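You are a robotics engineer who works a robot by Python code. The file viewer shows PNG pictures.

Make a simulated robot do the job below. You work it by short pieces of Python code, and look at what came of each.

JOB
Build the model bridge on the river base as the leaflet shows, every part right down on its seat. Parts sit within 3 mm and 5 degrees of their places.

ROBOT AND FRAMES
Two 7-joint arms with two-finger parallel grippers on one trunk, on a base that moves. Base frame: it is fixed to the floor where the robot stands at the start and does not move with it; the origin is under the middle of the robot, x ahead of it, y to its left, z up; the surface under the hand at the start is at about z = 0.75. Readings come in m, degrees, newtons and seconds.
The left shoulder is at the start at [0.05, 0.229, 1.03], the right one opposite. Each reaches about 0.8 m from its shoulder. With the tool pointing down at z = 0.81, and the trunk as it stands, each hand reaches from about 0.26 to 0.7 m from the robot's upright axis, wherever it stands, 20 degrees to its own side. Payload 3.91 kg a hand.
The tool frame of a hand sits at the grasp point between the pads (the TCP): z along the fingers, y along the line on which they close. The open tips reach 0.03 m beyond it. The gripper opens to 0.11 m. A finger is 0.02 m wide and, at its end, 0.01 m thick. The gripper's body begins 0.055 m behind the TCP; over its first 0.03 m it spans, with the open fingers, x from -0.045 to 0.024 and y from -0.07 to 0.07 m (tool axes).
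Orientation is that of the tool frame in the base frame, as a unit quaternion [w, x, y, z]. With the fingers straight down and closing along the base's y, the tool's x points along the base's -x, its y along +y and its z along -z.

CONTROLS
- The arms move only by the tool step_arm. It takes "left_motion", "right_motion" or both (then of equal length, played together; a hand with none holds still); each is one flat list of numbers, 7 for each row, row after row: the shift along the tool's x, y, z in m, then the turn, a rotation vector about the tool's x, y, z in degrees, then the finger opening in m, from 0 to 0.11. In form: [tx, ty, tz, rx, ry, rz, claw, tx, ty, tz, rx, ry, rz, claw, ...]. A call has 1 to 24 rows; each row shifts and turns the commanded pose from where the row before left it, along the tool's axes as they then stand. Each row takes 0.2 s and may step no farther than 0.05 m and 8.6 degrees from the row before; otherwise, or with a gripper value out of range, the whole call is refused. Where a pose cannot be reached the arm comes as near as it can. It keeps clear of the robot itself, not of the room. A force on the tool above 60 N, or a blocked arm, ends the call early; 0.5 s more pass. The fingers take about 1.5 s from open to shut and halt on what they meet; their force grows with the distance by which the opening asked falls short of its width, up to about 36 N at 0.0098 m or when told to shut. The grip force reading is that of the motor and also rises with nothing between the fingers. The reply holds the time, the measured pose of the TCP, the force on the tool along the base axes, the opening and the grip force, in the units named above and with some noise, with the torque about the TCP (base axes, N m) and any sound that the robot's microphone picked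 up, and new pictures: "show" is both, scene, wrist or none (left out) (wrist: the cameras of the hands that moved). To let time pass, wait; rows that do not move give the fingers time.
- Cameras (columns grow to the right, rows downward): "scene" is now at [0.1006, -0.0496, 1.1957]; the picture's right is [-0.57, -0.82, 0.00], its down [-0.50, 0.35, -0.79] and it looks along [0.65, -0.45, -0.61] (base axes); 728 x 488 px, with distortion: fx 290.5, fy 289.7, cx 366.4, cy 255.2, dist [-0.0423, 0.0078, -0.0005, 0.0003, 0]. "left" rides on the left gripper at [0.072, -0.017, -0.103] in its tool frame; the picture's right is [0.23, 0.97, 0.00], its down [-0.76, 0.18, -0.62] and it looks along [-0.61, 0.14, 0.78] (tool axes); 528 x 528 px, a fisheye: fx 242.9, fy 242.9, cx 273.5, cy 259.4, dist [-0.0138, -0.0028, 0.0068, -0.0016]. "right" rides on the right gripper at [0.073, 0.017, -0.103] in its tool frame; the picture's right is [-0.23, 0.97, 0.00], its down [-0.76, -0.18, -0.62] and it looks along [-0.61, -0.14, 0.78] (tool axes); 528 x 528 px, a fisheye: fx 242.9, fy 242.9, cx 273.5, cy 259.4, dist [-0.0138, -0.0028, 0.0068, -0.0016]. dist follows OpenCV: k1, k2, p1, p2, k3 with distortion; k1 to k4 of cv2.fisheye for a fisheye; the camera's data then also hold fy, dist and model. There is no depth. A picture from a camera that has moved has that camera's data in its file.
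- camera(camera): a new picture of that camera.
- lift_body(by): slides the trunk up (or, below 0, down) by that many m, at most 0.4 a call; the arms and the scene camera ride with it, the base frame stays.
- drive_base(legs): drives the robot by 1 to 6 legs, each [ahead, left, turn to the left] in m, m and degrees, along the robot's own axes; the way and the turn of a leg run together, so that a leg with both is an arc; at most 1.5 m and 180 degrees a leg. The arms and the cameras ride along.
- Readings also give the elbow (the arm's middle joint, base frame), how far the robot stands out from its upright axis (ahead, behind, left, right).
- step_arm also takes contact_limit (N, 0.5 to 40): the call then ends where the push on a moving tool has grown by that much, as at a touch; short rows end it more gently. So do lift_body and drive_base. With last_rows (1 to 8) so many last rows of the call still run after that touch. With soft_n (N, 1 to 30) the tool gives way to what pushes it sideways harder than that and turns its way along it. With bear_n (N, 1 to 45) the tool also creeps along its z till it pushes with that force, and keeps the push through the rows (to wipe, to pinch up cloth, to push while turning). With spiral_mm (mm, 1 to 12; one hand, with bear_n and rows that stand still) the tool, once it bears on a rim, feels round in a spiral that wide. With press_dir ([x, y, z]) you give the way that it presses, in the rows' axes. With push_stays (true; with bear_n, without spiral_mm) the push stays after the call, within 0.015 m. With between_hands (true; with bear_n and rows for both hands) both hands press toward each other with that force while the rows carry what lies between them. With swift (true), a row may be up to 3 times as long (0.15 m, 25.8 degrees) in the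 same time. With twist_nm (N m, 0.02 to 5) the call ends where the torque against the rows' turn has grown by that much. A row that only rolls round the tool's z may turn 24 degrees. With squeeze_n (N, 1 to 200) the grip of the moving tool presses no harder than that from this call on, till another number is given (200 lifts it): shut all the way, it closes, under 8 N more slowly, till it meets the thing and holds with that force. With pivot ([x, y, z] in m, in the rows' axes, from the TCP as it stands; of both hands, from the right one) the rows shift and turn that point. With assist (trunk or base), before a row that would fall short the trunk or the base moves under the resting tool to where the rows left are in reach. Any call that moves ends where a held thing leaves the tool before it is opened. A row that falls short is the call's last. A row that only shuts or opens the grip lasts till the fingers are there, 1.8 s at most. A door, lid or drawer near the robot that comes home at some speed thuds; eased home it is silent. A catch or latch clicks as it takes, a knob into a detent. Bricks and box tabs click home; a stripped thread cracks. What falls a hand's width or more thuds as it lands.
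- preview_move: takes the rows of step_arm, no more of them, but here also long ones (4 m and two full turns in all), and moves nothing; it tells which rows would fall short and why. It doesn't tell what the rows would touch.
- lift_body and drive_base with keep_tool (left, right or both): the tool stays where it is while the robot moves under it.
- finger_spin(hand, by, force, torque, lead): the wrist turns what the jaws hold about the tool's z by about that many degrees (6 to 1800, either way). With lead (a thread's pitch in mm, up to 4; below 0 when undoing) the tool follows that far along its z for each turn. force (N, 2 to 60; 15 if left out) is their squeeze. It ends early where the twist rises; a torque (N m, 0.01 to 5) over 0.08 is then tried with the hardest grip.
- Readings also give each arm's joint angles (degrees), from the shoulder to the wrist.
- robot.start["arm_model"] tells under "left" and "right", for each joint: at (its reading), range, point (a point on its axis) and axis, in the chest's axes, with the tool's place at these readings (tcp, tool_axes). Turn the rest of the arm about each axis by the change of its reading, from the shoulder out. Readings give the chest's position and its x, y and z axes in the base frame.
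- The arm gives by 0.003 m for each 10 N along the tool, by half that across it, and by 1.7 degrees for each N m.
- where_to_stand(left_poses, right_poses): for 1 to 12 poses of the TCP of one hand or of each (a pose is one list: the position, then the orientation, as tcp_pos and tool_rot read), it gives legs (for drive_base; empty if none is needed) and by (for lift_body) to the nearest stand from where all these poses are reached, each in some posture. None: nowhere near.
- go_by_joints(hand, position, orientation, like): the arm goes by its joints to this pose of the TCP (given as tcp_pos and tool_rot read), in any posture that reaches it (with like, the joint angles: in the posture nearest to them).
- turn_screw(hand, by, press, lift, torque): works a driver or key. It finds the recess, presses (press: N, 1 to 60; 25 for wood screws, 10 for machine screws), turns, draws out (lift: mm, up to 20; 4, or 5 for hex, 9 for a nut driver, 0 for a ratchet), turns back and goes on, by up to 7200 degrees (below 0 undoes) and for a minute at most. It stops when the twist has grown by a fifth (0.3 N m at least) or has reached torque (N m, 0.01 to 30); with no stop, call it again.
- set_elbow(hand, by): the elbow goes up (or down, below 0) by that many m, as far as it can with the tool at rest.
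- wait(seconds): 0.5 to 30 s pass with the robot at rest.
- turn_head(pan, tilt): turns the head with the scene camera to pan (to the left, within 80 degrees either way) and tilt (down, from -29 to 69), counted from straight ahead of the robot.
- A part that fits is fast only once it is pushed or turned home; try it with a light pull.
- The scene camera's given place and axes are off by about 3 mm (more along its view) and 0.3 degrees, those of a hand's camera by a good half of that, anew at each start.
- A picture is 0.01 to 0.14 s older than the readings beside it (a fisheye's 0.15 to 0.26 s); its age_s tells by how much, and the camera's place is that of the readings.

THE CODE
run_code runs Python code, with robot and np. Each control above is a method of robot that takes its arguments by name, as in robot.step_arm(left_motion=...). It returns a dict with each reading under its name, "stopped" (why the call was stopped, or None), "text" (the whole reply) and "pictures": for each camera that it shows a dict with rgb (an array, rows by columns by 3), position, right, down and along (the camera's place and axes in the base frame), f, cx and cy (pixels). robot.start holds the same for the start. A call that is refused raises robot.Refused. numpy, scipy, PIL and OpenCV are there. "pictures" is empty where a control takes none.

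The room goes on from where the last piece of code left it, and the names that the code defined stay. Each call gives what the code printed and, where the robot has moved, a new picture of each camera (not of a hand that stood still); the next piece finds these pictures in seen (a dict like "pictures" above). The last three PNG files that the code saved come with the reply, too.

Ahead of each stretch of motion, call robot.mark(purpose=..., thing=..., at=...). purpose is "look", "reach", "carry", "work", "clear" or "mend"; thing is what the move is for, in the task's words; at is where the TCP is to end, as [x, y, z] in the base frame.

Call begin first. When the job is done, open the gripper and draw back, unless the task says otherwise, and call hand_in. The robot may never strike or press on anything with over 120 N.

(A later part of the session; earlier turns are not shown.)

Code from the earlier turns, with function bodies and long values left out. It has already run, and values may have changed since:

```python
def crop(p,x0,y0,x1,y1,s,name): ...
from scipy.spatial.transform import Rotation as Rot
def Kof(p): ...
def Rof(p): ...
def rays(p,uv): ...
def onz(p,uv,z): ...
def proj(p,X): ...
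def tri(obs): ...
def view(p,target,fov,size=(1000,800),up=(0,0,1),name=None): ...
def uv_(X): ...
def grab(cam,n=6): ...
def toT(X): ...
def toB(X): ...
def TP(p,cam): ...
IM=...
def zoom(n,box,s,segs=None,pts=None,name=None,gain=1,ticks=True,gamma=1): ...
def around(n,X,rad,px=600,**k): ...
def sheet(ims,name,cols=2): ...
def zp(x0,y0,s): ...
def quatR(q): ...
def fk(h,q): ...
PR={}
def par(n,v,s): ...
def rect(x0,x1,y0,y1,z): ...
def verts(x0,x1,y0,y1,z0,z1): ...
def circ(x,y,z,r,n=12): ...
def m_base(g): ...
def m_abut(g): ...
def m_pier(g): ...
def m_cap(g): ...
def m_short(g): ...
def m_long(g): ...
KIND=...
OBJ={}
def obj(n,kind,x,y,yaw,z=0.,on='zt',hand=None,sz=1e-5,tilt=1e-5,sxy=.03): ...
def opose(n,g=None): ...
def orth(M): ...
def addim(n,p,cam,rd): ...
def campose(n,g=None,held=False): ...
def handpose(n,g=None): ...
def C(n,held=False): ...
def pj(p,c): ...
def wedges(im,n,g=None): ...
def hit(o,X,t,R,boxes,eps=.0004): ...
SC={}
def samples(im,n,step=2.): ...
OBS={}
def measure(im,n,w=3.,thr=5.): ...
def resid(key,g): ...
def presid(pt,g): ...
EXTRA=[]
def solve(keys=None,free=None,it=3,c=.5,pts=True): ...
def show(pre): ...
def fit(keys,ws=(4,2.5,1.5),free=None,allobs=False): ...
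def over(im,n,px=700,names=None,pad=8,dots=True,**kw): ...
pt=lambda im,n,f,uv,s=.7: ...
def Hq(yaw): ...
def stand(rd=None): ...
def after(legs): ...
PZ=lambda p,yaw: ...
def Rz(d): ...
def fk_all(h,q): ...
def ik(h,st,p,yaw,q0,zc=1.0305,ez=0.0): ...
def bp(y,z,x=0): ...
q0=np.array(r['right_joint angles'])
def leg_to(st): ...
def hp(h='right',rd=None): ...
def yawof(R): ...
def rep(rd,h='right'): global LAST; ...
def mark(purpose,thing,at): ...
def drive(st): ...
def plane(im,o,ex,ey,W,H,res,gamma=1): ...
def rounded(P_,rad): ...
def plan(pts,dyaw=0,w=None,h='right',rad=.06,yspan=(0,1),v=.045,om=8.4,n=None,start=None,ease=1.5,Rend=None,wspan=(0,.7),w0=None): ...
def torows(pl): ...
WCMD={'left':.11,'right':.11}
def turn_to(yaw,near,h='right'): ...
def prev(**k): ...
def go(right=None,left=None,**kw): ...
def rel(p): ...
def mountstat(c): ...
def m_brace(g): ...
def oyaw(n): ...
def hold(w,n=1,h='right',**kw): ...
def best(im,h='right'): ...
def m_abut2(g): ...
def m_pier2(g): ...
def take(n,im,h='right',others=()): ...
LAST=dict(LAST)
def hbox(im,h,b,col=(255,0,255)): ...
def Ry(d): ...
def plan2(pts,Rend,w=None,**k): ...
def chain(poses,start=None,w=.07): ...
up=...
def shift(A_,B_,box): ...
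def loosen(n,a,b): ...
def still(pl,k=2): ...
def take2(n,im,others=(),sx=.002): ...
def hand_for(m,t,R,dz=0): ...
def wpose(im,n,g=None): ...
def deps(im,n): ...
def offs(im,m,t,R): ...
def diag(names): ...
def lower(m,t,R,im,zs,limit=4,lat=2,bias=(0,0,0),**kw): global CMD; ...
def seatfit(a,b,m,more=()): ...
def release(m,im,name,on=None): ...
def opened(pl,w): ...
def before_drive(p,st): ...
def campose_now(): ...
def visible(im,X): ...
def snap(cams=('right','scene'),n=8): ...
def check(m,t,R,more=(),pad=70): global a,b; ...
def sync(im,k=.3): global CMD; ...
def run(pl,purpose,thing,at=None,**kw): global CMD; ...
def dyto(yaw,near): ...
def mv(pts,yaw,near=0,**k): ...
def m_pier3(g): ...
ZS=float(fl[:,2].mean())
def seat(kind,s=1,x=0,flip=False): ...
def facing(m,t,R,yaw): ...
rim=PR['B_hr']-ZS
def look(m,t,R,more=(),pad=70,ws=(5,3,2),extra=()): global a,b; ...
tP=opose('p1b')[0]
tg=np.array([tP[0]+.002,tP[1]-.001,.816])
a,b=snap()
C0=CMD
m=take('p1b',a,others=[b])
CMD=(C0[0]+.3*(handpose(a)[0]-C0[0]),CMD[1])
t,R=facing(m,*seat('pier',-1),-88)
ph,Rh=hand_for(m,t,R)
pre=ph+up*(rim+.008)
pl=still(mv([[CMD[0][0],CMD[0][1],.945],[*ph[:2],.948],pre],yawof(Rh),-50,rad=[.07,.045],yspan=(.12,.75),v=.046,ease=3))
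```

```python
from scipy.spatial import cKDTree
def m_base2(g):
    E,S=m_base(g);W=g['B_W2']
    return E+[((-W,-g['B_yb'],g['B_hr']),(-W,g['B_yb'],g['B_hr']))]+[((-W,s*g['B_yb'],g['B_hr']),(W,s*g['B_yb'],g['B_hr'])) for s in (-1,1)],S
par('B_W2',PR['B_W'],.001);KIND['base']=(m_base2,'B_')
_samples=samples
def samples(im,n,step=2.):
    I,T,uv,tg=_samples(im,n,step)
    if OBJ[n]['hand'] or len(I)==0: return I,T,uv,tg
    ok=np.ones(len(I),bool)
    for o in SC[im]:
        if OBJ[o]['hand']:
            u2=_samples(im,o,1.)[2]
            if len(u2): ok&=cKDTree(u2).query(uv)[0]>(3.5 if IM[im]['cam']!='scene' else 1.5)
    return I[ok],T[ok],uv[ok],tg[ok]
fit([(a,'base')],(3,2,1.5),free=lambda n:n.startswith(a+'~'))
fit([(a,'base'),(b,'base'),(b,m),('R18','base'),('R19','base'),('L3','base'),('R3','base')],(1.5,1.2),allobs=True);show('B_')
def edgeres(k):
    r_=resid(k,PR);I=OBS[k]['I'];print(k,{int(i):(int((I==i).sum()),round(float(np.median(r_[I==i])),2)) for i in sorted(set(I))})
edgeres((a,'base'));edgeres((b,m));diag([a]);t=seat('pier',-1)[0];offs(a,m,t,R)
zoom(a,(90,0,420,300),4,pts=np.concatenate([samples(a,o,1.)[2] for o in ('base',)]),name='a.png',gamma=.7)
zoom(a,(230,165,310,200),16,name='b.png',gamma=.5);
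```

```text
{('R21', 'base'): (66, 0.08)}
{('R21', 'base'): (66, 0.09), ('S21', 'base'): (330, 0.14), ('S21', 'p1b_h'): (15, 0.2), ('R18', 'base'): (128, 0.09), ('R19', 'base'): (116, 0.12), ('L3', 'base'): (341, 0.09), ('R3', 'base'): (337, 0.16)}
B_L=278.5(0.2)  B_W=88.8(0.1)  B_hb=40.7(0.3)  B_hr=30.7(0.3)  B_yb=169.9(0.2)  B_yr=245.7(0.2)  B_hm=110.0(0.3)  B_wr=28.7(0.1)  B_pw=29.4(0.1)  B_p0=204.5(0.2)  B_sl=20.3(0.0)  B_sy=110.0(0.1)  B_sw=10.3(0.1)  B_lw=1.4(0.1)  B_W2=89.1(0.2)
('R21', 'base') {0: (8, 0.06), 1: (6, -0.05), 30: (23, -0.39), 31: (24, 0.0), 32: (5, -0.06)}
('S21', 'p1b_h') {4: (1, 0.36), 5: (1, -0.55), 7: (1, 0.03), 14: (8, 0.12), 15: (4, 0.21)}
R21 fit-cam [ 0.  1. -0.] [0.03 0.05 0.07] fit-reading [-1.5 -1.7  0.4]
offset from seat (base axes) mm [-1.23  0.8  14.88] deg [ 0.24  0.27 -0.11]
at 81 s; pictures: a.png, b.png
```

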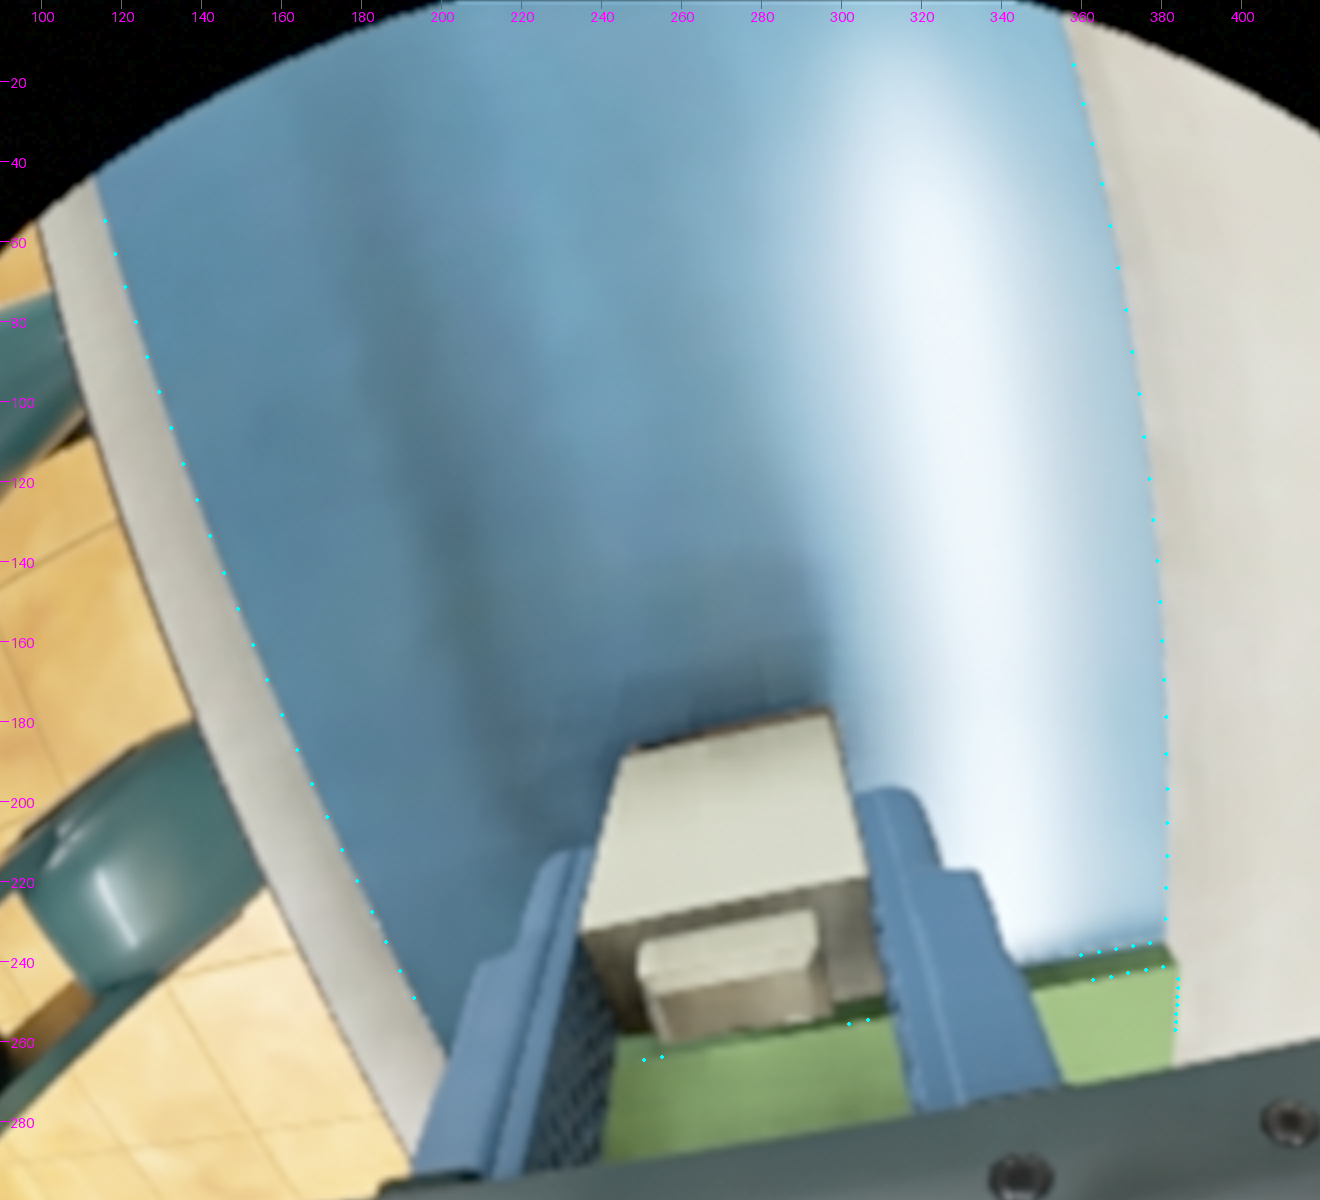

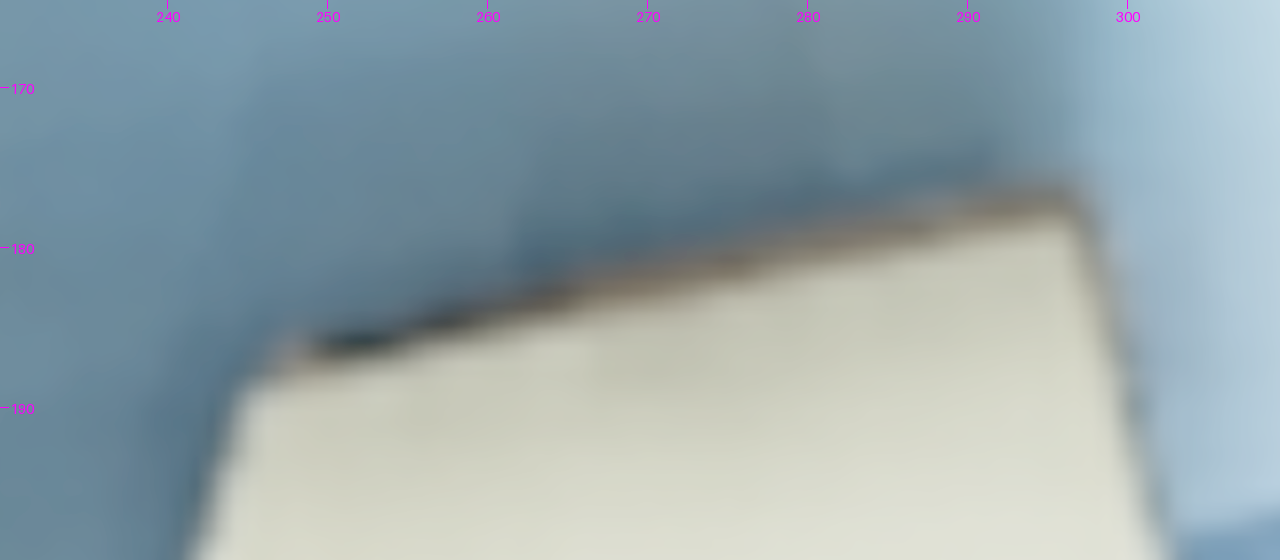

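```python
rd=lower(m,t,R,a,[.0135,.012,*np.arange(.0105,-.0035,-.0016)],limit=5,bias=(-.0001,0,0))
check(m,t,R);
```

```text
corr [  0.84  -0.49 -14.88] [-0.23 -0.28  0.11] rows 11
t 82.5 stopped stopped in row 7 (right hand): the force on the tool changed by as much as was asked; the commanded pose now lies on the row's line, as far along as the tool got | pos [0.4651 0.4164 0.8477] yaw -88.08 tilt [0.04 0.11] F [-0.8  0.2  0.2] M [ 0.03  0.   -0.01] w 0.039 gf 36.1 q [85.5, 47.2, -83.9, 127.6, -90.6, 94.2, 1.7] elbow [0.46 0.12 1.02] stand [ 0.094  0.484 13.7  ]
   >> ["right joints allow a turn about the tool's z of: [170.0, -170.0]", "stopped in row 7 (right hand): the force on the tool changed by as much as was asked; the commanded pose now lies on the row's line, as far along as the tool got"]
pictures ['R22', 'S22']
{('R22', 'base'): (74, 0.11), ('S22', 'base'): (317, 0.13), ('S22', 'p1b_h'): (17, 0.18), ('R22', 'p1b_h'): (185, 0.19)}
R22 fit-cam [ 0.5 -0.1  0.2] [-0.02  0.02  0.06] fit-reading [-1.8  0.3  1. ]
offset from seat (base axes) mm [ 0.87 -0.81  9.61] deg [ 0.17  0.22 -0.05]
at 82 s; pictures: scene, right, a.png
```

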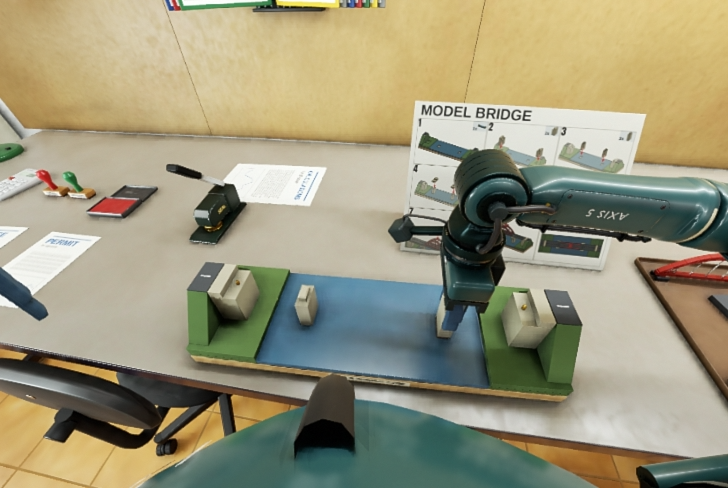

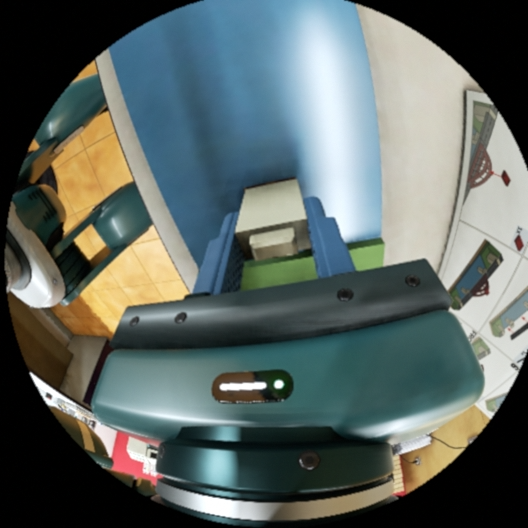

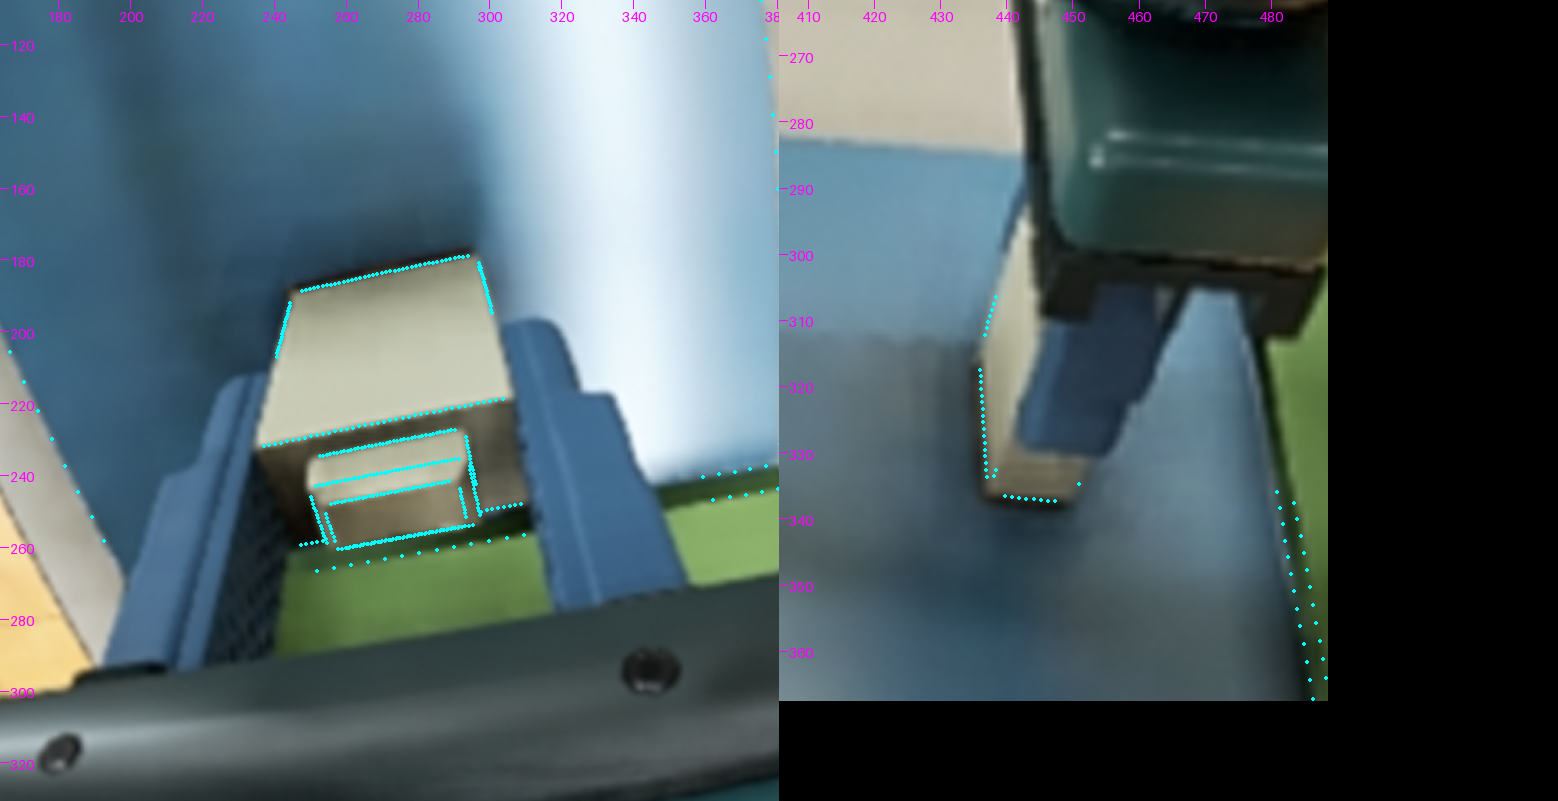

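```python
sync(a)
rd=lower(m,t,R,a,[.0100,.0095,*np.arange(.0083,-.0035,-.0015)],limit=5,lat=1)
check(m,t,R);
```

```text
cmd-vs-seen [ 0.5 -1.4 12.9] [ 0.19  0.29 -0.03]
corr [-1.16  0.96 -9.61] [-0.16 -0.23  0.05] rows 10
t 84.2 stopped stopped in row 6 (right hand): the force on the tool changed by as much as was asked; the commanded pose now lies on the row's line, as far along as the tool got | pos [0.4632 0.4194 0.8485] yaw -88.04 tilt [-0.43  0.52] F [-0.5  0.   0.2] M [-0.   -0.05  0.01] w 0.039 gf 35.6 q [85.6, 46.5, -84.0, 127.8, -91.2, 94.5, 2.6] elbow [0.46 0.12 1.02] stand [ 0.094  0.484 13.7  ]
   >> ["right joints allow a turn about the tool's z of: [170.0, -170.0]", "stopped in row 6 (right hand): the force on the tool changed by as much as was asked; the commanded pose now lies on the row's line, as far along as the tool got"]
pictures ['R23', 'S23']
{('R23', 'base'): (76, 0.11), ('S23', 'base'): (313, 0.13), ('S23', 'p1b_h'): (13, 0.17), ('R23', 'p1b_h'): (189, 0.17)}
R23 fit-cam [ 1.2 -0.8  0.2] [-0.03  0.    0.09] fit-reading [-0.7 -0.8  0. ]
offset from seat (base axes) mm [0.76 0.6  9.39] deg [-0.28 -0.32 -0.04]
at 84 s; pictures: scene, a.png
```

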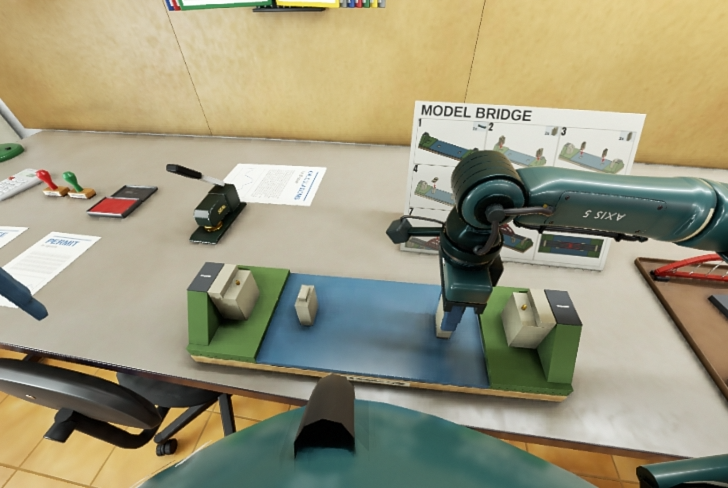

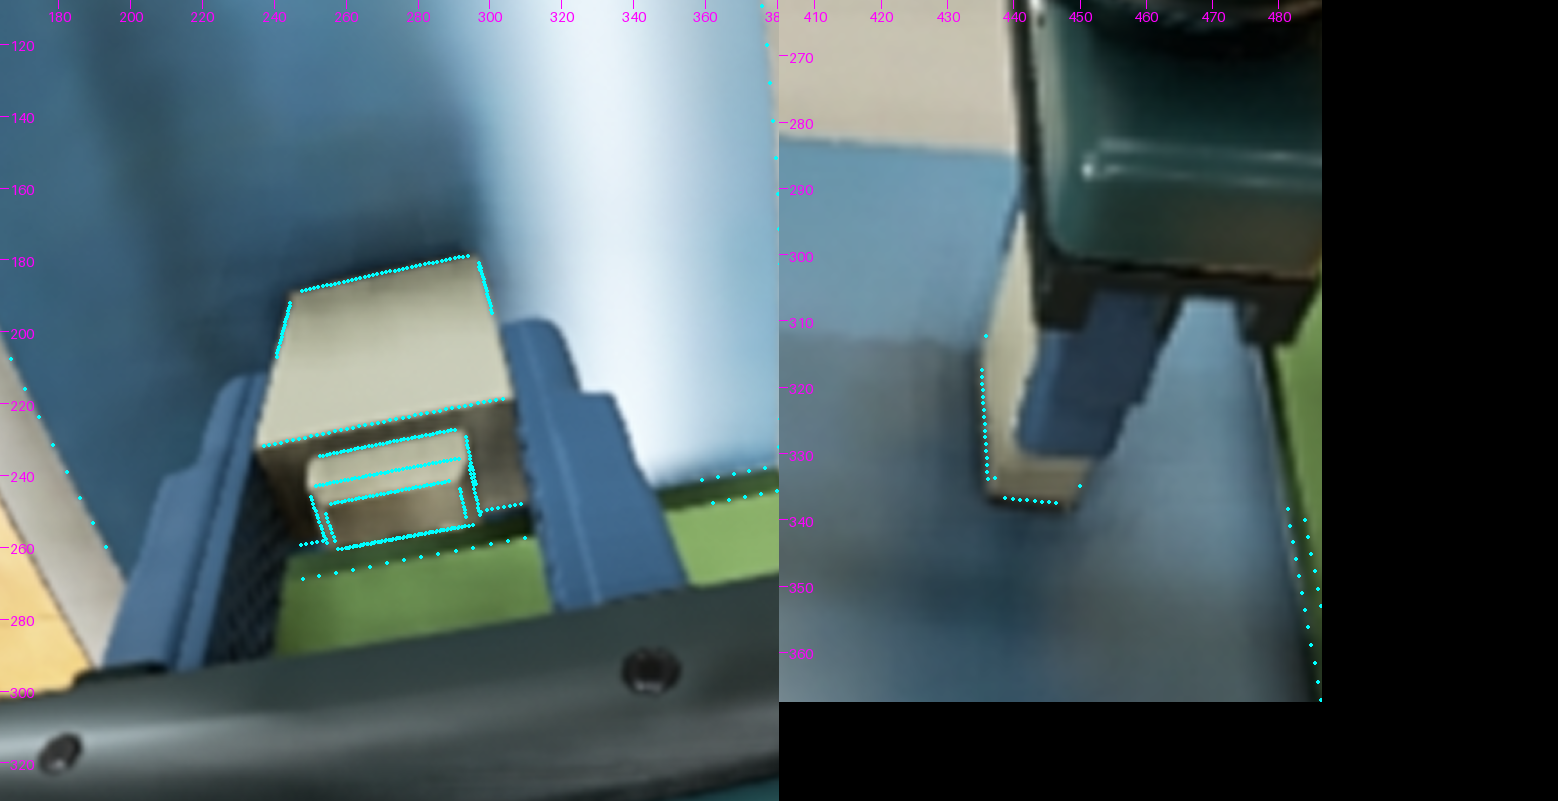

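```python
def feel(sp=3,f=6,n=3,**kw):
    rd=robot.step_arm(right_motion=[0,0,0,0,0,0,WCMD['right']]*n,bear_n=f,spiral_mm=sp,**kw);rep(rd);return rd
mark('work','second pier',hand_for(m,t,R)[0])
feel()
check(m,t,R);
```

```text
t 87.3 stopped stopped in row 3 (right hand): it sank and bears again, or is held from two sides; the commanded pose is now the measured one | pos [0.4635 0.4184 0.8386] yaw -88.08 tilt [-0.03  0.25] F [0.4 0.  0.5] M [ 0.04 -0.02 -0.01] w 0.039 gf 36.0 q [84.4, 46.8, -84.6, 127.6, -92.2, 93.7, 2.1] elbow [0.46 0.12 1.01] stand [ 0.094  0.484 13.7  ]
   >> ["right joints allow a turn about the tool's z of: [170.0, -170.0]", 'the right tool went since the first touch: [0.0, -0.0004, -0.0084]', 'stopped in row 3 (right hand): it sank and bears again, or is held from two sides; the commanded pose is now the measured one']
pictures ['R24', 'S24']
{('R24', 'base'): (107, 0.12), ('S24', 'base'): (313, 0.12), ('S24', 'p1b_h'): (1, 0.03), ('R24', 'p1b_h'): (166, 0.19)}
R24 fit-cam [-0.4 -1.1  0.5] [-0.01  0.04  0.04] fit-reading [-1.1 -0.5  0.4]
offset from seat (base axes) mm [-0.06  0.21 -0.09] deg [-0.01  0.26 -0.02]
at 87 s; pictures: scene, right, a.png
```

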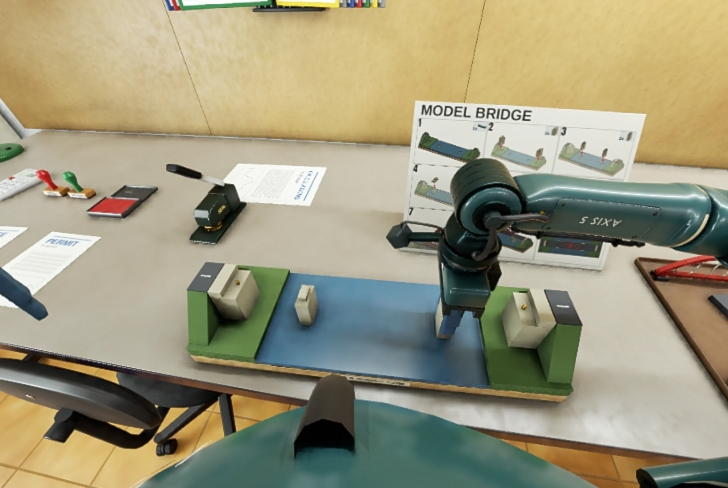

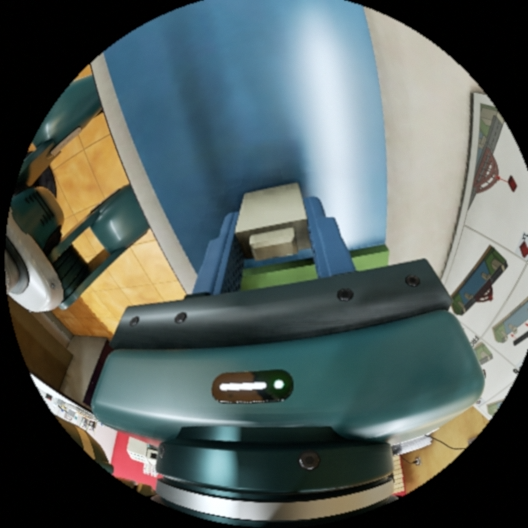

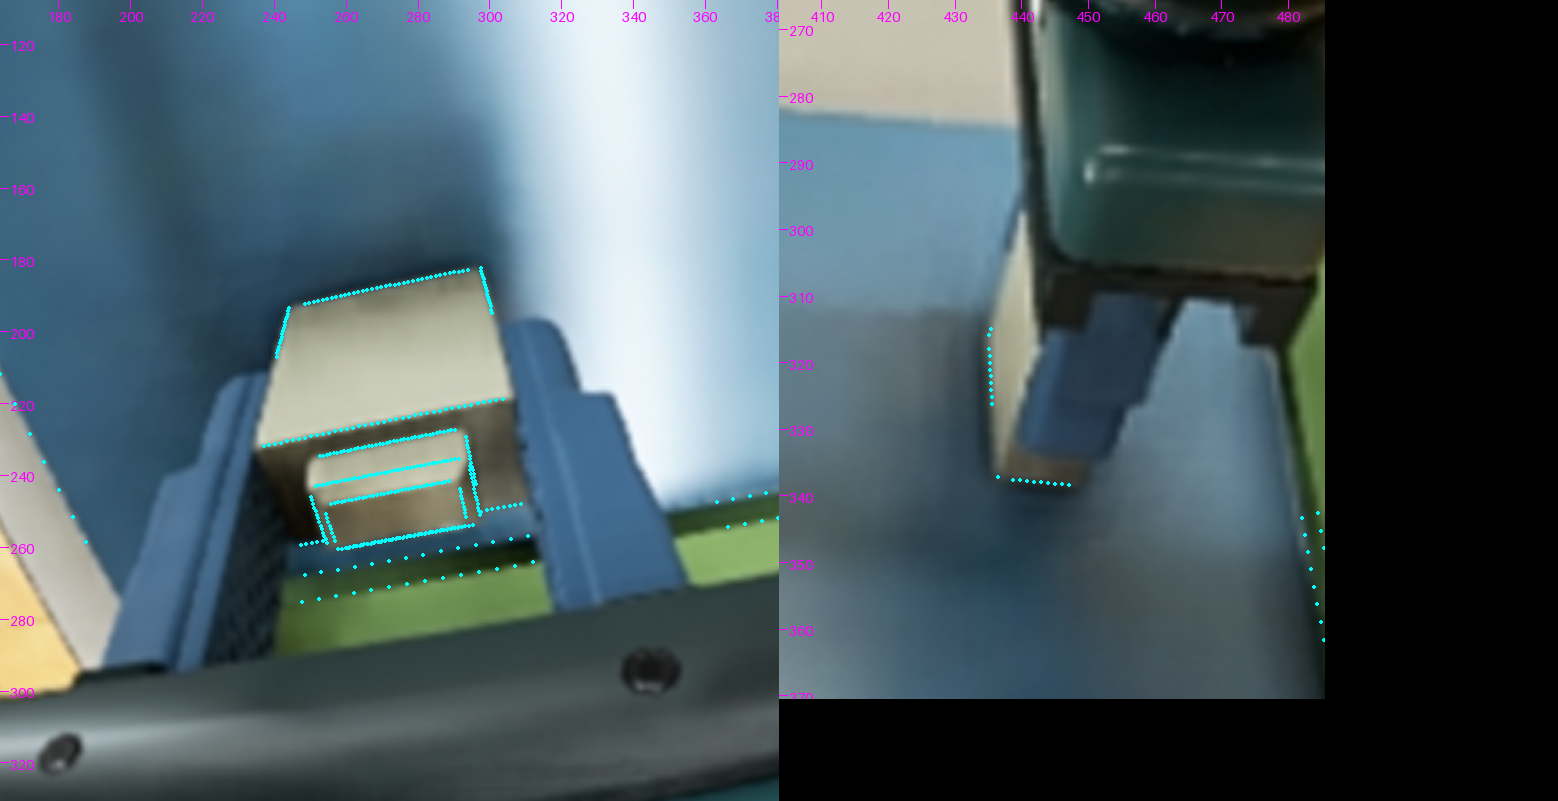

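```python
sync(a,.7);release(m,a,'PRt')
SCs=[.11,.025,41]
for k,(p,y) in dict(cap2=([.785,-.408,.783],-170),cap2up=([.785,-.408,.85],-170),cap1=([.55,-.343,.786],-125),cap1up=([.55,-.343,.9],-125),slotR=(bp(-.11,.868),-178),slotRup=(bp(-.11,.92),-178)).items():
    q,e,el=ik('right',SCs,p,y,q0);print(f'{k:7s}',q.round(0),round(e,1),el.round(2))
run(opened(plan2([CMD[0]+[0,0,.078]],CMD[1],w=.06,start=CMD,v=.035,ease=1.5),.06),'clear','second pier')
def ride(st):
    global CMD
    s0=stand();R0_=CMD[1];drive(st);assert not LAST['stopped'];s1=stand();p,Rm=campose_now()
    Rc=Rz(s1[2]-s0[2])@R0_;e=Rot.from_matrix(Rm@Rc.T).as_rotvec()*[.3,.3,.7];CMD=(p,Rot.from_rotvec(e).as_matrix()@Rc)
tC=opose('cap2')[0]
mark('reach','first pier cap',[tC[0],tC[1],.783])
ride(SCs)
pl=still(mv([[.62,-.17,.925],[tC[0],tC[1],.89],[tC[0],tC[1],.83]],oyaw('cap2')-180,-110,w=.06,rad=[.15,.04],yspan=(0,.85),v=.046,ease=3));print(len(pl[1]))
run(pl,'reach','first pier cap',at=[tC[0],tC[1],.783])
a,b=snap()
sheet([over(a,'cap2',800,pad=30),over(b,'PRt',600,pad=30)],'a.png')
```

```text
cmd-vs-seen [0.2 0.2 2.1] [ 0.11  0.46 -0.05]
cap2    [ 60.  95. -81.  49. -74.  76. -17.] 0.0 [ 0.5  -0.35  1.04]
cap2up  [ 74.  97. -76.  51. -87.  90. -15.] 0.0 [ 0.49 -0.36  1.04]
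cap1    [  88.  141. -101.  119.  -95.   79.  -35.] 0.0 [ 0.27 -0.42  1.03]
cap1up  [ 90. 141. -78. 119. -84. 100. -35.] 0.0 [ 0.27 -0.42  1.03]
slotR   [ 91.  -5. -85.  55. -92.  94.  99.] 0.0 [0.5  0.12 1.04]
slotRup [  91.   -7.  -72.   53. -100.  104.   98.] 0.0 [0.49 0.13 1.04]
t 88.9 stopped None | pos [0.4647 0.4182 0.9176] yaw -87.93 tilt [-0.03  0.25] F [0.1 0.2 0. ] M [ 0.02 -0.01  0.  ] w 0.0599 gf 0.0 q [92.6, 45.4, -77.0, 125.3, -79.7, 101.3, 2.6] elbow [0.47 0.12 1.05] stand [ 0.094  0.484 13.7  ]
   >> ["right joints allow a turn about the tool's z of: [170.0, -170.0]"]
t 93.0 stopped None | pos [0.4676 0.1382 0.9176] yaw -60.95 tilt [-0.09  0.24] F [-0.2 -0.2 -0.2] M [-0.    0.01 -0.04] w 0.0599 gf 0.1 q [92.6, 45.4, -77.0, 125.3, -79.8, 101.2, 2.6] elbow [ 0.61 -0.12  1.05] stand [ 0.108  0.027 40.7  ]
21
t 97.3 stopped None | pos [ 0.7844 -0.4072  0.8294] yaw -170.15 tilt [-0.06  0.1 ] F [-0.1 -0.  -0.7] M [ 0.03  0.03 -0.01] w 0.0599 gf 0.0 q [75.4, 95.9, -81.0, 49.7, -85.4, 86.7, -15.6] elbow [ 0.49 -0.36  1.03] stand [ 0.108  0.027 40.7  ]
   >> ["right joints allow a turn about the tool's z of: [180.0, -150.0]"]
pictures ['R25', 'S25']
at 97 s; pictures: scene, right, left, a.png
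```

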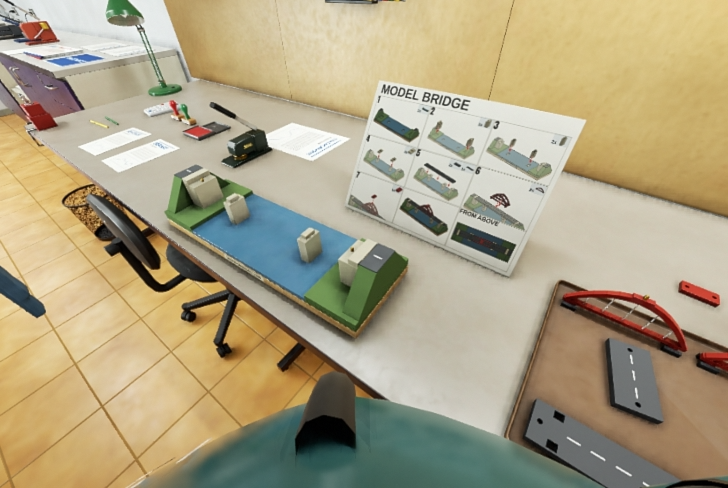

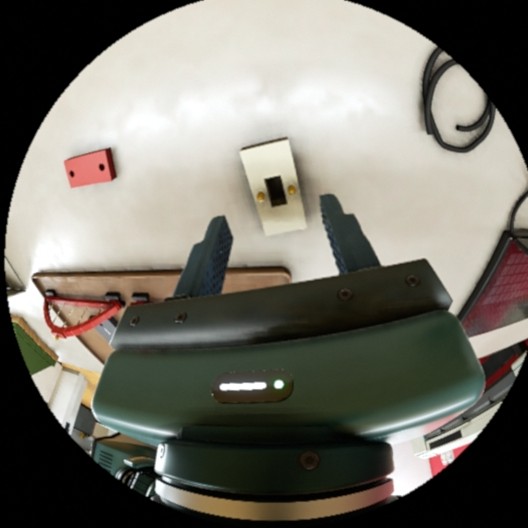

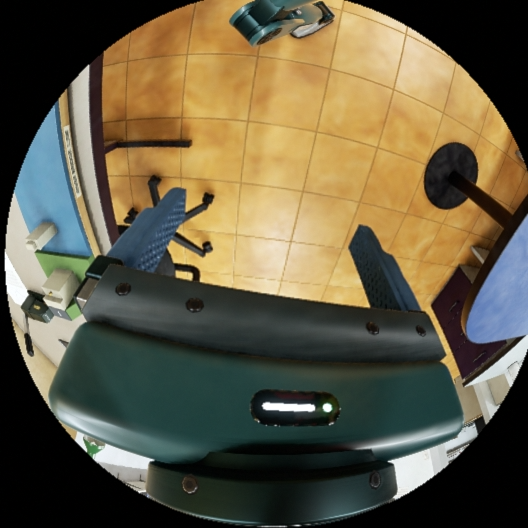

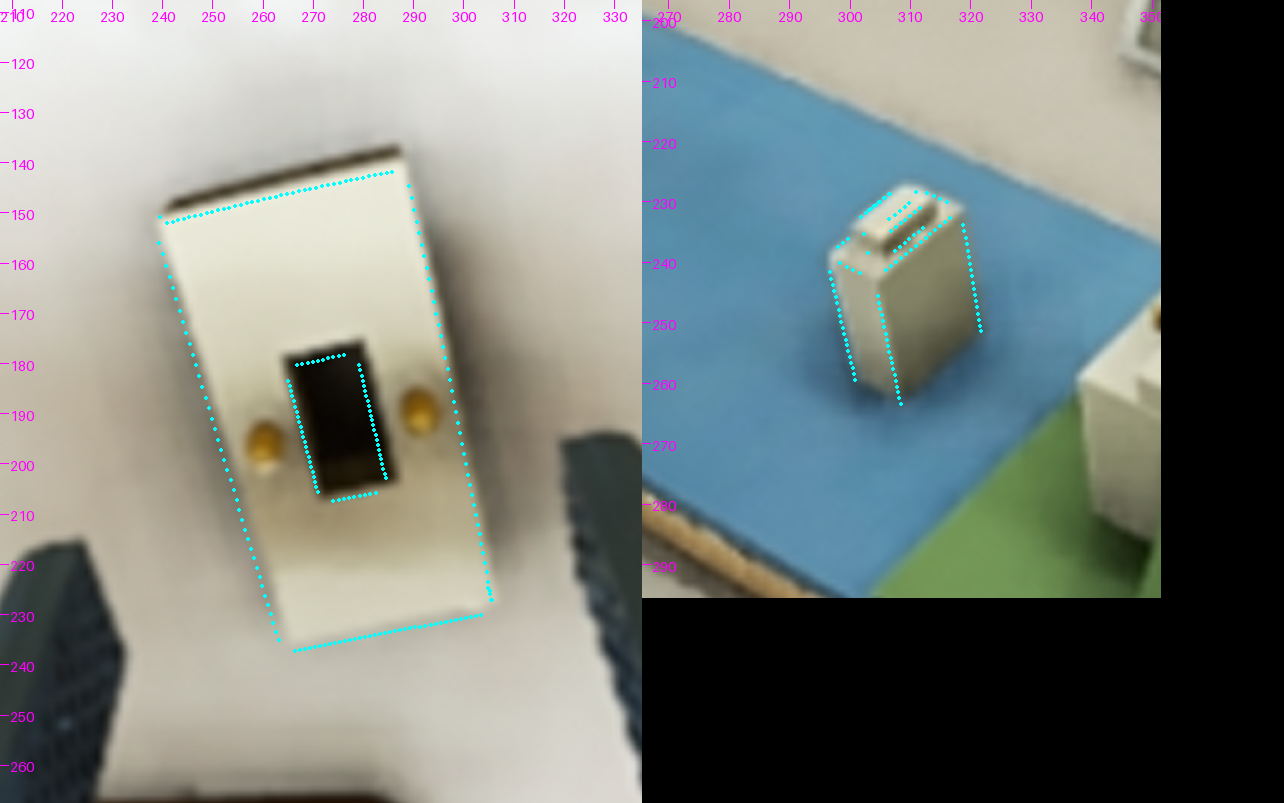

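```python
def m_cap2(g):
    E,S=m_cap(g);x,y,h,a_,b_=[g['C_'+k] for k in 'x y h a b'.split()]
    return E+rect(-x,x,-y,y,0),S
KIND['cap']=(m_cap2,'C_');PR['C_p']=.0115;PR['C_b']=.0062
fit([(a,'cap2'),(a,'brace')],(4,3,2),free=lambda n:n.startswith((a+'~','C_a','C_b')))
fit([(b,'base')],(3,2),free=lambda n:n.startswith(b+'~'))
keys=[(a,'cap2'),(a,'brace'),('R14','cap2'),('R4','cap2')]+[(b,o) for o in ('base','PRt','PL','AR','AL','s1','long','brace')]
fit(keys,(2,1.5,1.2),allobs=True)
for p_ in ('C_','K_',('scene','right'),('zt','base','cap2','brace'),'PRt','PL'): show(p_)
diag([a]);sync(a)
tC=opose('cap2')[0];tg=np.array([tC[0],tC[1],PR['zt']+.0325])
sheet([over(a,'cap2',700,pad=20)],'a.png')
```

```text
{('R25', 'cap2'): (181, 0.24), ('R25', 'brace'): (87, 0.35)}
{('S25', 'base'): (256, 0.1)}
{('R25', 'cap2'): (180, 0.15), ('R25', 'brace'): (87, 0.23), ('R14', 'cap2'): (99, 0.13), ('R4', 'cap2'): (76, 0.12), ('S25', 'base'): (255, 0.09), ('S25', 'PRt'): (53, 0.08), ('S25', 'PL'): (43, 0.14), ('S25', 'AR'): (59, 0.08), ('S25', 'AL'): (77, 0.12), ('S25', 's1'): (129, 0.08), ('S25', 'long'): (94, 0.1), ('S25', 'brace'): (53, 0.12)}
C_x=38.0(0.1)  C_y=18.1(0.1)  C_h=13.1(0.2)  C_a=12.1(0.1)  C_b=6.1(0.1)  C_p=10.0(10.0)
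K_x=29.0(0.1)  K_y=15.1(0.1)  K_h=8.8(0.3)  K_p=20.9(0.1)  K_r=3.2(0.0)
scene0=3.1(0.4)  scene1=1.0(0.5)  scene2=-9.0(0.5)  scene3=0.32(0.04)  scene4=-0.32(0.04)  scene5=0.28(0.03)  right0=-0.9(0.2)  right1=2.2(0.3)  right2=-5.3(0.4)  right3=-0.17(0.04)  right4=0.13(0.04)  right5=-0.22(0.04)
zt=750.7(0.5)  ztray=3.7(0.8)  base.x=458.0(0.3)  base.y=528.3(0.3)  base.yaw=2.05(0.04)  cap2.x=786.9(0.6)  cap2.y=-409.7(0.6)  cap2.yaw=10.48(0.27)  brace.x=830.4(0.5)  brace.y=-237.9(0.5)  brace.yaw=85.50(0.15)
PRt.x=461.5(1.5)  PRt.y=418.2(1.8)  PRt.z=22.8(1.8)  PRt.yaw=1.82(1.30)  PRt.rx=0.33(0.76)  PRt.ry=-0.17(0.68)
PL.x=454.2(0.7)  PL.y=638.2(0.7)  PL.z=21.7(0.6)  PL.yaw=-178.57(0.77)  PL.rx=0.07(0.56)  PL.ry=0.07(0.63)
R25 fit-cam [-1.3  0.5  0. ] [0.02 0.04 0.07] fit-reading [-1.9 -0.9  0.1]
cmd-vs-seen [-4.   1.5 -0.5] [-0.17 -0.1   0.15]
at 97 s; pictures: a.png
```

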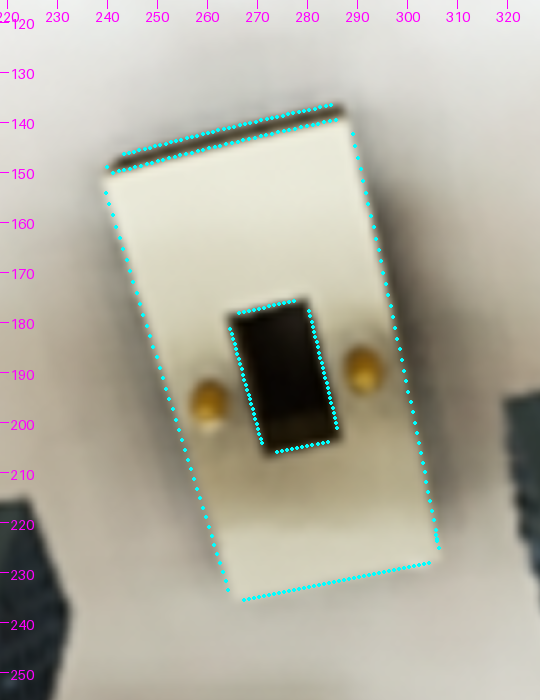

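```python
def grip(n,tg,yaw,thing,more=(),v=.018,yspan=(0,.6),pts=None):
    global a,b,m,C0
    pl=mv(pts or [tg+[0,0,.02],tg],yaw,0,v=v,ease=2,yspan=yspan,rad=.015)
    run(pl,'reach',thing);rd=hold(0)
    a,b=snap();C0=CMD
    if more: fit([(a,o) for o in more],(4,2.5),free=lambda k:k.startswith(a+'~'))
    m=take(n,a,others=[b])
    fit([(a,m)],(4,3,2),free=lambda k:k.startswith(m))
    fit([(a,o) for o in (m,*more)],(1.5,1.2),allobs=True)
    show(m);diag([a]);sync(a)
    sheet([over(a,m,800,pad=25)],'a.png')
grip('cap2',tg,oyaw('cap2')-180,'first pier cap',more=('brace',))
```

```text
t 98.8 stopped None | pos [ 0.7897 -0.4122  0.7827] yaw -169.43 tilt [0.04 0.16] F [ 0.2  0.5 -0.4] M [ 0.03 -0.04 -0.03] w 0.0599 gf 0.0 q [70.5, 92.7, -87.4, 44.8, -77.3, 78.8, -19.0] elbow [ 0.5  -0.35  1.03] stand [ 0.108  0.027 40.7  ]
   >> ["right joints allow a turn about the tool's z of: [190.0, -150.0]"]
t 99.5 stopped None | pos [ 0.7902 -0.4116  0.7849] yaw -169.43 tilt [0.04 0.16] F [-0.2 -0.6  1. ] M [ 0.01 -0.02  0.01] w 0.0348 gf 36.0 q [70.6, 92.7, -87.2, 44.9, -77.5, 79.0, -18.9] elbow [ 0.5  -0.35  1.03] stand [ 0.108  0.027 40.7  ]
   >> ["right joints allow a turn about the tool's z of: [190.0, -150.0]"]
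pictures ['R26', 'S26']
{('R26', 'brace'): (90, 0.17)}
{('R26', 'cap2_h'): (152, 0.14)}
{('R26', 'cap2_h'): (153, 0.13), ('R26', 'brace'): (90, 0.14)}
cap2_h.x=1.3(0.3)  cap2_h.y=0.0(0.1)  cap2_h.z=-34.4(0.6)  cap2_h.yaw=180.03(0.19)  cap2_h.rx=-0.07(0.35)  cap2_h.ry=0.25(0.34)
R26 fit-cam [ 0.3 -0.5  0.1] [ 0.02 -0.   -0.02] fit-reading [-2.2  1.   0.2]
cmd-vs-seen [ 1.1 -0.9  1.9] [-0.17  0.   -0.01]
at 100 s; pictures: scene, right, a.png
```

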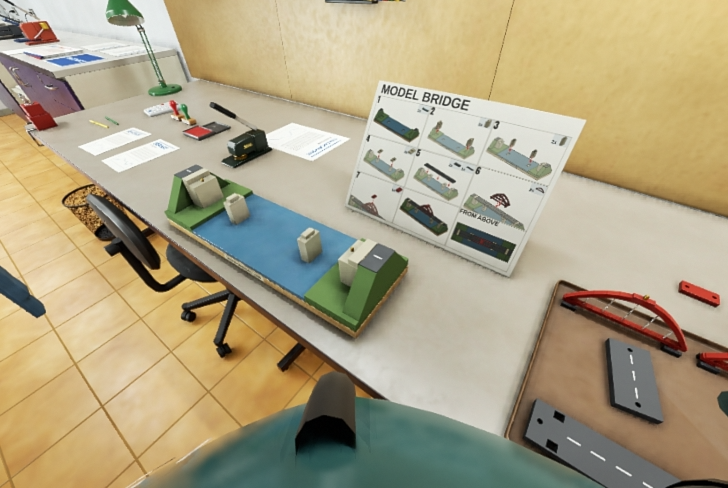

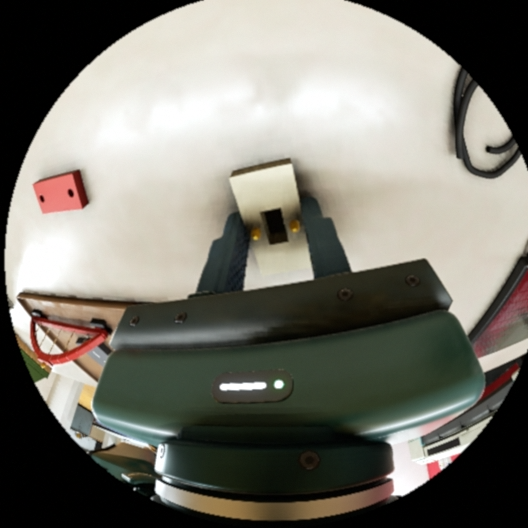

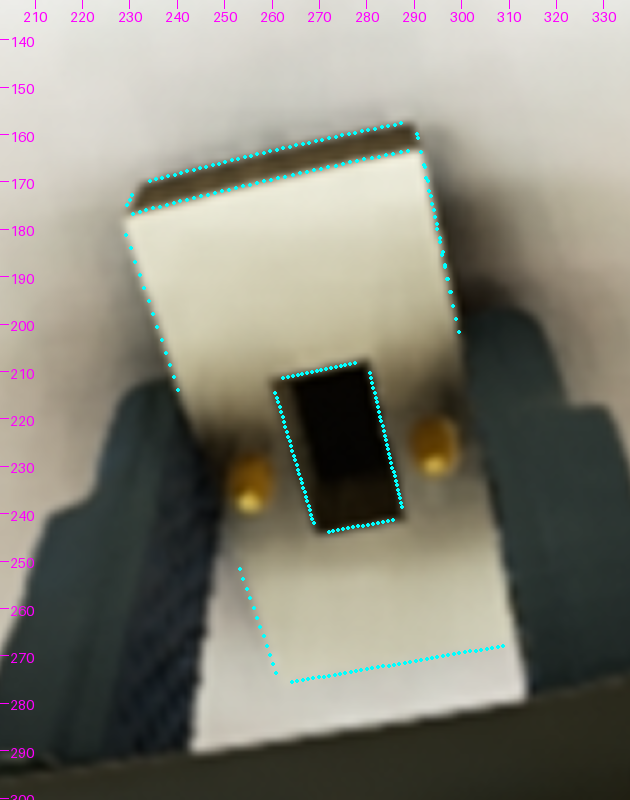

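```python
_seat=seat
def seat(kind,s=1,x=0,flip=False):
    t,R=opose('base');g=PR
    if kind in('abut','pier'): return _seat(kind,s,x,flip)
    zc=ZS+g['P_h'];zd=zc+g['C_h']
    y,z={'cap':(g['B_sy'],zc),'long':(0,zd)}[kind]
    return t+R@[x,s*y,z],R
def pin_to(n,kind,s,sxy=.0003,sz=.0003):
    # a seated part sits within its play of the seat
    def f(g):
        t0,R0_=opose('base',g);t1,_=opose(n,g);d=R0_.T@(t1-t0);y=g['B_sy']*s
        z=ZS+(g['P_h'] if kind=='cap' else 0)
        return np.array([d[0]/sxy,(d[1]-y)/sxy,(d[2]-z)/sz])
    EXTRA.append(([k for k in PR if k.startswith((n+'.','base.'))]+['B_sy','P_h'],f))
pin_to('PRt','pier',-1);pin_to('PL','pier',1)
CMD=(CMD[0]+[.0015,0,-.0007],CMD[1])
t,R=facing(m,*seat('cap',-1),-178);ph,Rh=hand_for(m,t,R);pre=ph+up*.022
pl=still(mv([[CMD[0][0]-.01,CMD[0][1],.92],[.55,-.05,.93],[*ph[:2],.93],pre],yawof(Rh),-8,rad=[.06,.2,.04],yspan=(.12,.75),v=.0485,ease=2.6));print(len(pl[1]))
if len(pl[1])>24: pl=(pl[0],pl[1][:24]);print('cut')
run(pl,'carry','first pier cap',at=ph)
look(m,lambda:seat('cap',-1)[0],R,more=('PRt',));
```

```text
27
cut
t 104.7 stopped None | pos [0.4637 0.4188 0.8991] yaw -178.13 tilt [-0.1   0.21] F [0.5 0.4 0.3] M [-0.01 -0.    0.05] w 0.0348 gf 35.6 q [95.0, -5.5, -86.1, 53.2, -88.0, 95.9, 97.7] elbow [0.49 0.12 1.06] stand [ 0.108  0.027 40.7  ]
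   >> ["right joints allow a turn about the tool's z of: [70.0, -270.0]"]
pictures ['R27', 'S27']
{('R27', 'base'): (428, 0.22), ('R27', 'PRt'): (2, 0.77)}
{('S27', 'base'): (242, 0.15)}
{('R27', 'base'): (416, 0.21), ('R27', 'cap2_h'): (178, 0.22), ('R27', 'PRt'): (3, 0.3), ('S27', 'base'): (232, 0.1), ('S27', 'cap2_h'): (21, 0.98), ('S27', 'PRt'): (42, 0.11)}
scene0=2.9(0.4)  scene1=1.0(0.5)  scene2=-8.8(0.5)  scene3=0.31(0.04)  scene4=-0.32(0.04)  scene5=0.28(0.03)  right0=-0.8(0.1)  right1=2.2(0.3)  right2=-5.4(0.4)  right3=-0.17(0.04)  right4=0.12(0.04)  right5=-0.22(0.04)
zt=750.6(0.5)  ztray=3.6(0.7)  base.x=458.0(0.3)  base.y=528.5(0.3)  base.yaw=2.05(0.03)  cap2_h.x=1.6(0.3)  cap2_h.y=-0.0(0.1)  cap2_h.z=-35.1(0.5)  cap2_h.yaw=180.00(0.15)  cap2_h.rx=-0.12(0.31)  cap2_h.ry=0.01(0.28)
PRt.x=462.0(0.4)  PRt.y=418.7(0.4)  PRt.z=22.1(0.3)  PRt.yaw=2.39(0.78)  PRt.rx=-0.06(0.40)  PRt.ry=0.12(0.38)
R27 fit-cam [-0.2 -2.4  5.3] [ 0.03  0.01 -0.02] fit-reading [-0.9 -2.5  5.3]
cmd-vs-seen [-0.3 -2.   6.2] [-0.13  0.05 -0.18]
offset from seat (base axes) mm [-0.79 -2.29 34.31] deg [-0.25  0.07 -0.21]
at 105 s; pictures: scene, right, a.png
```

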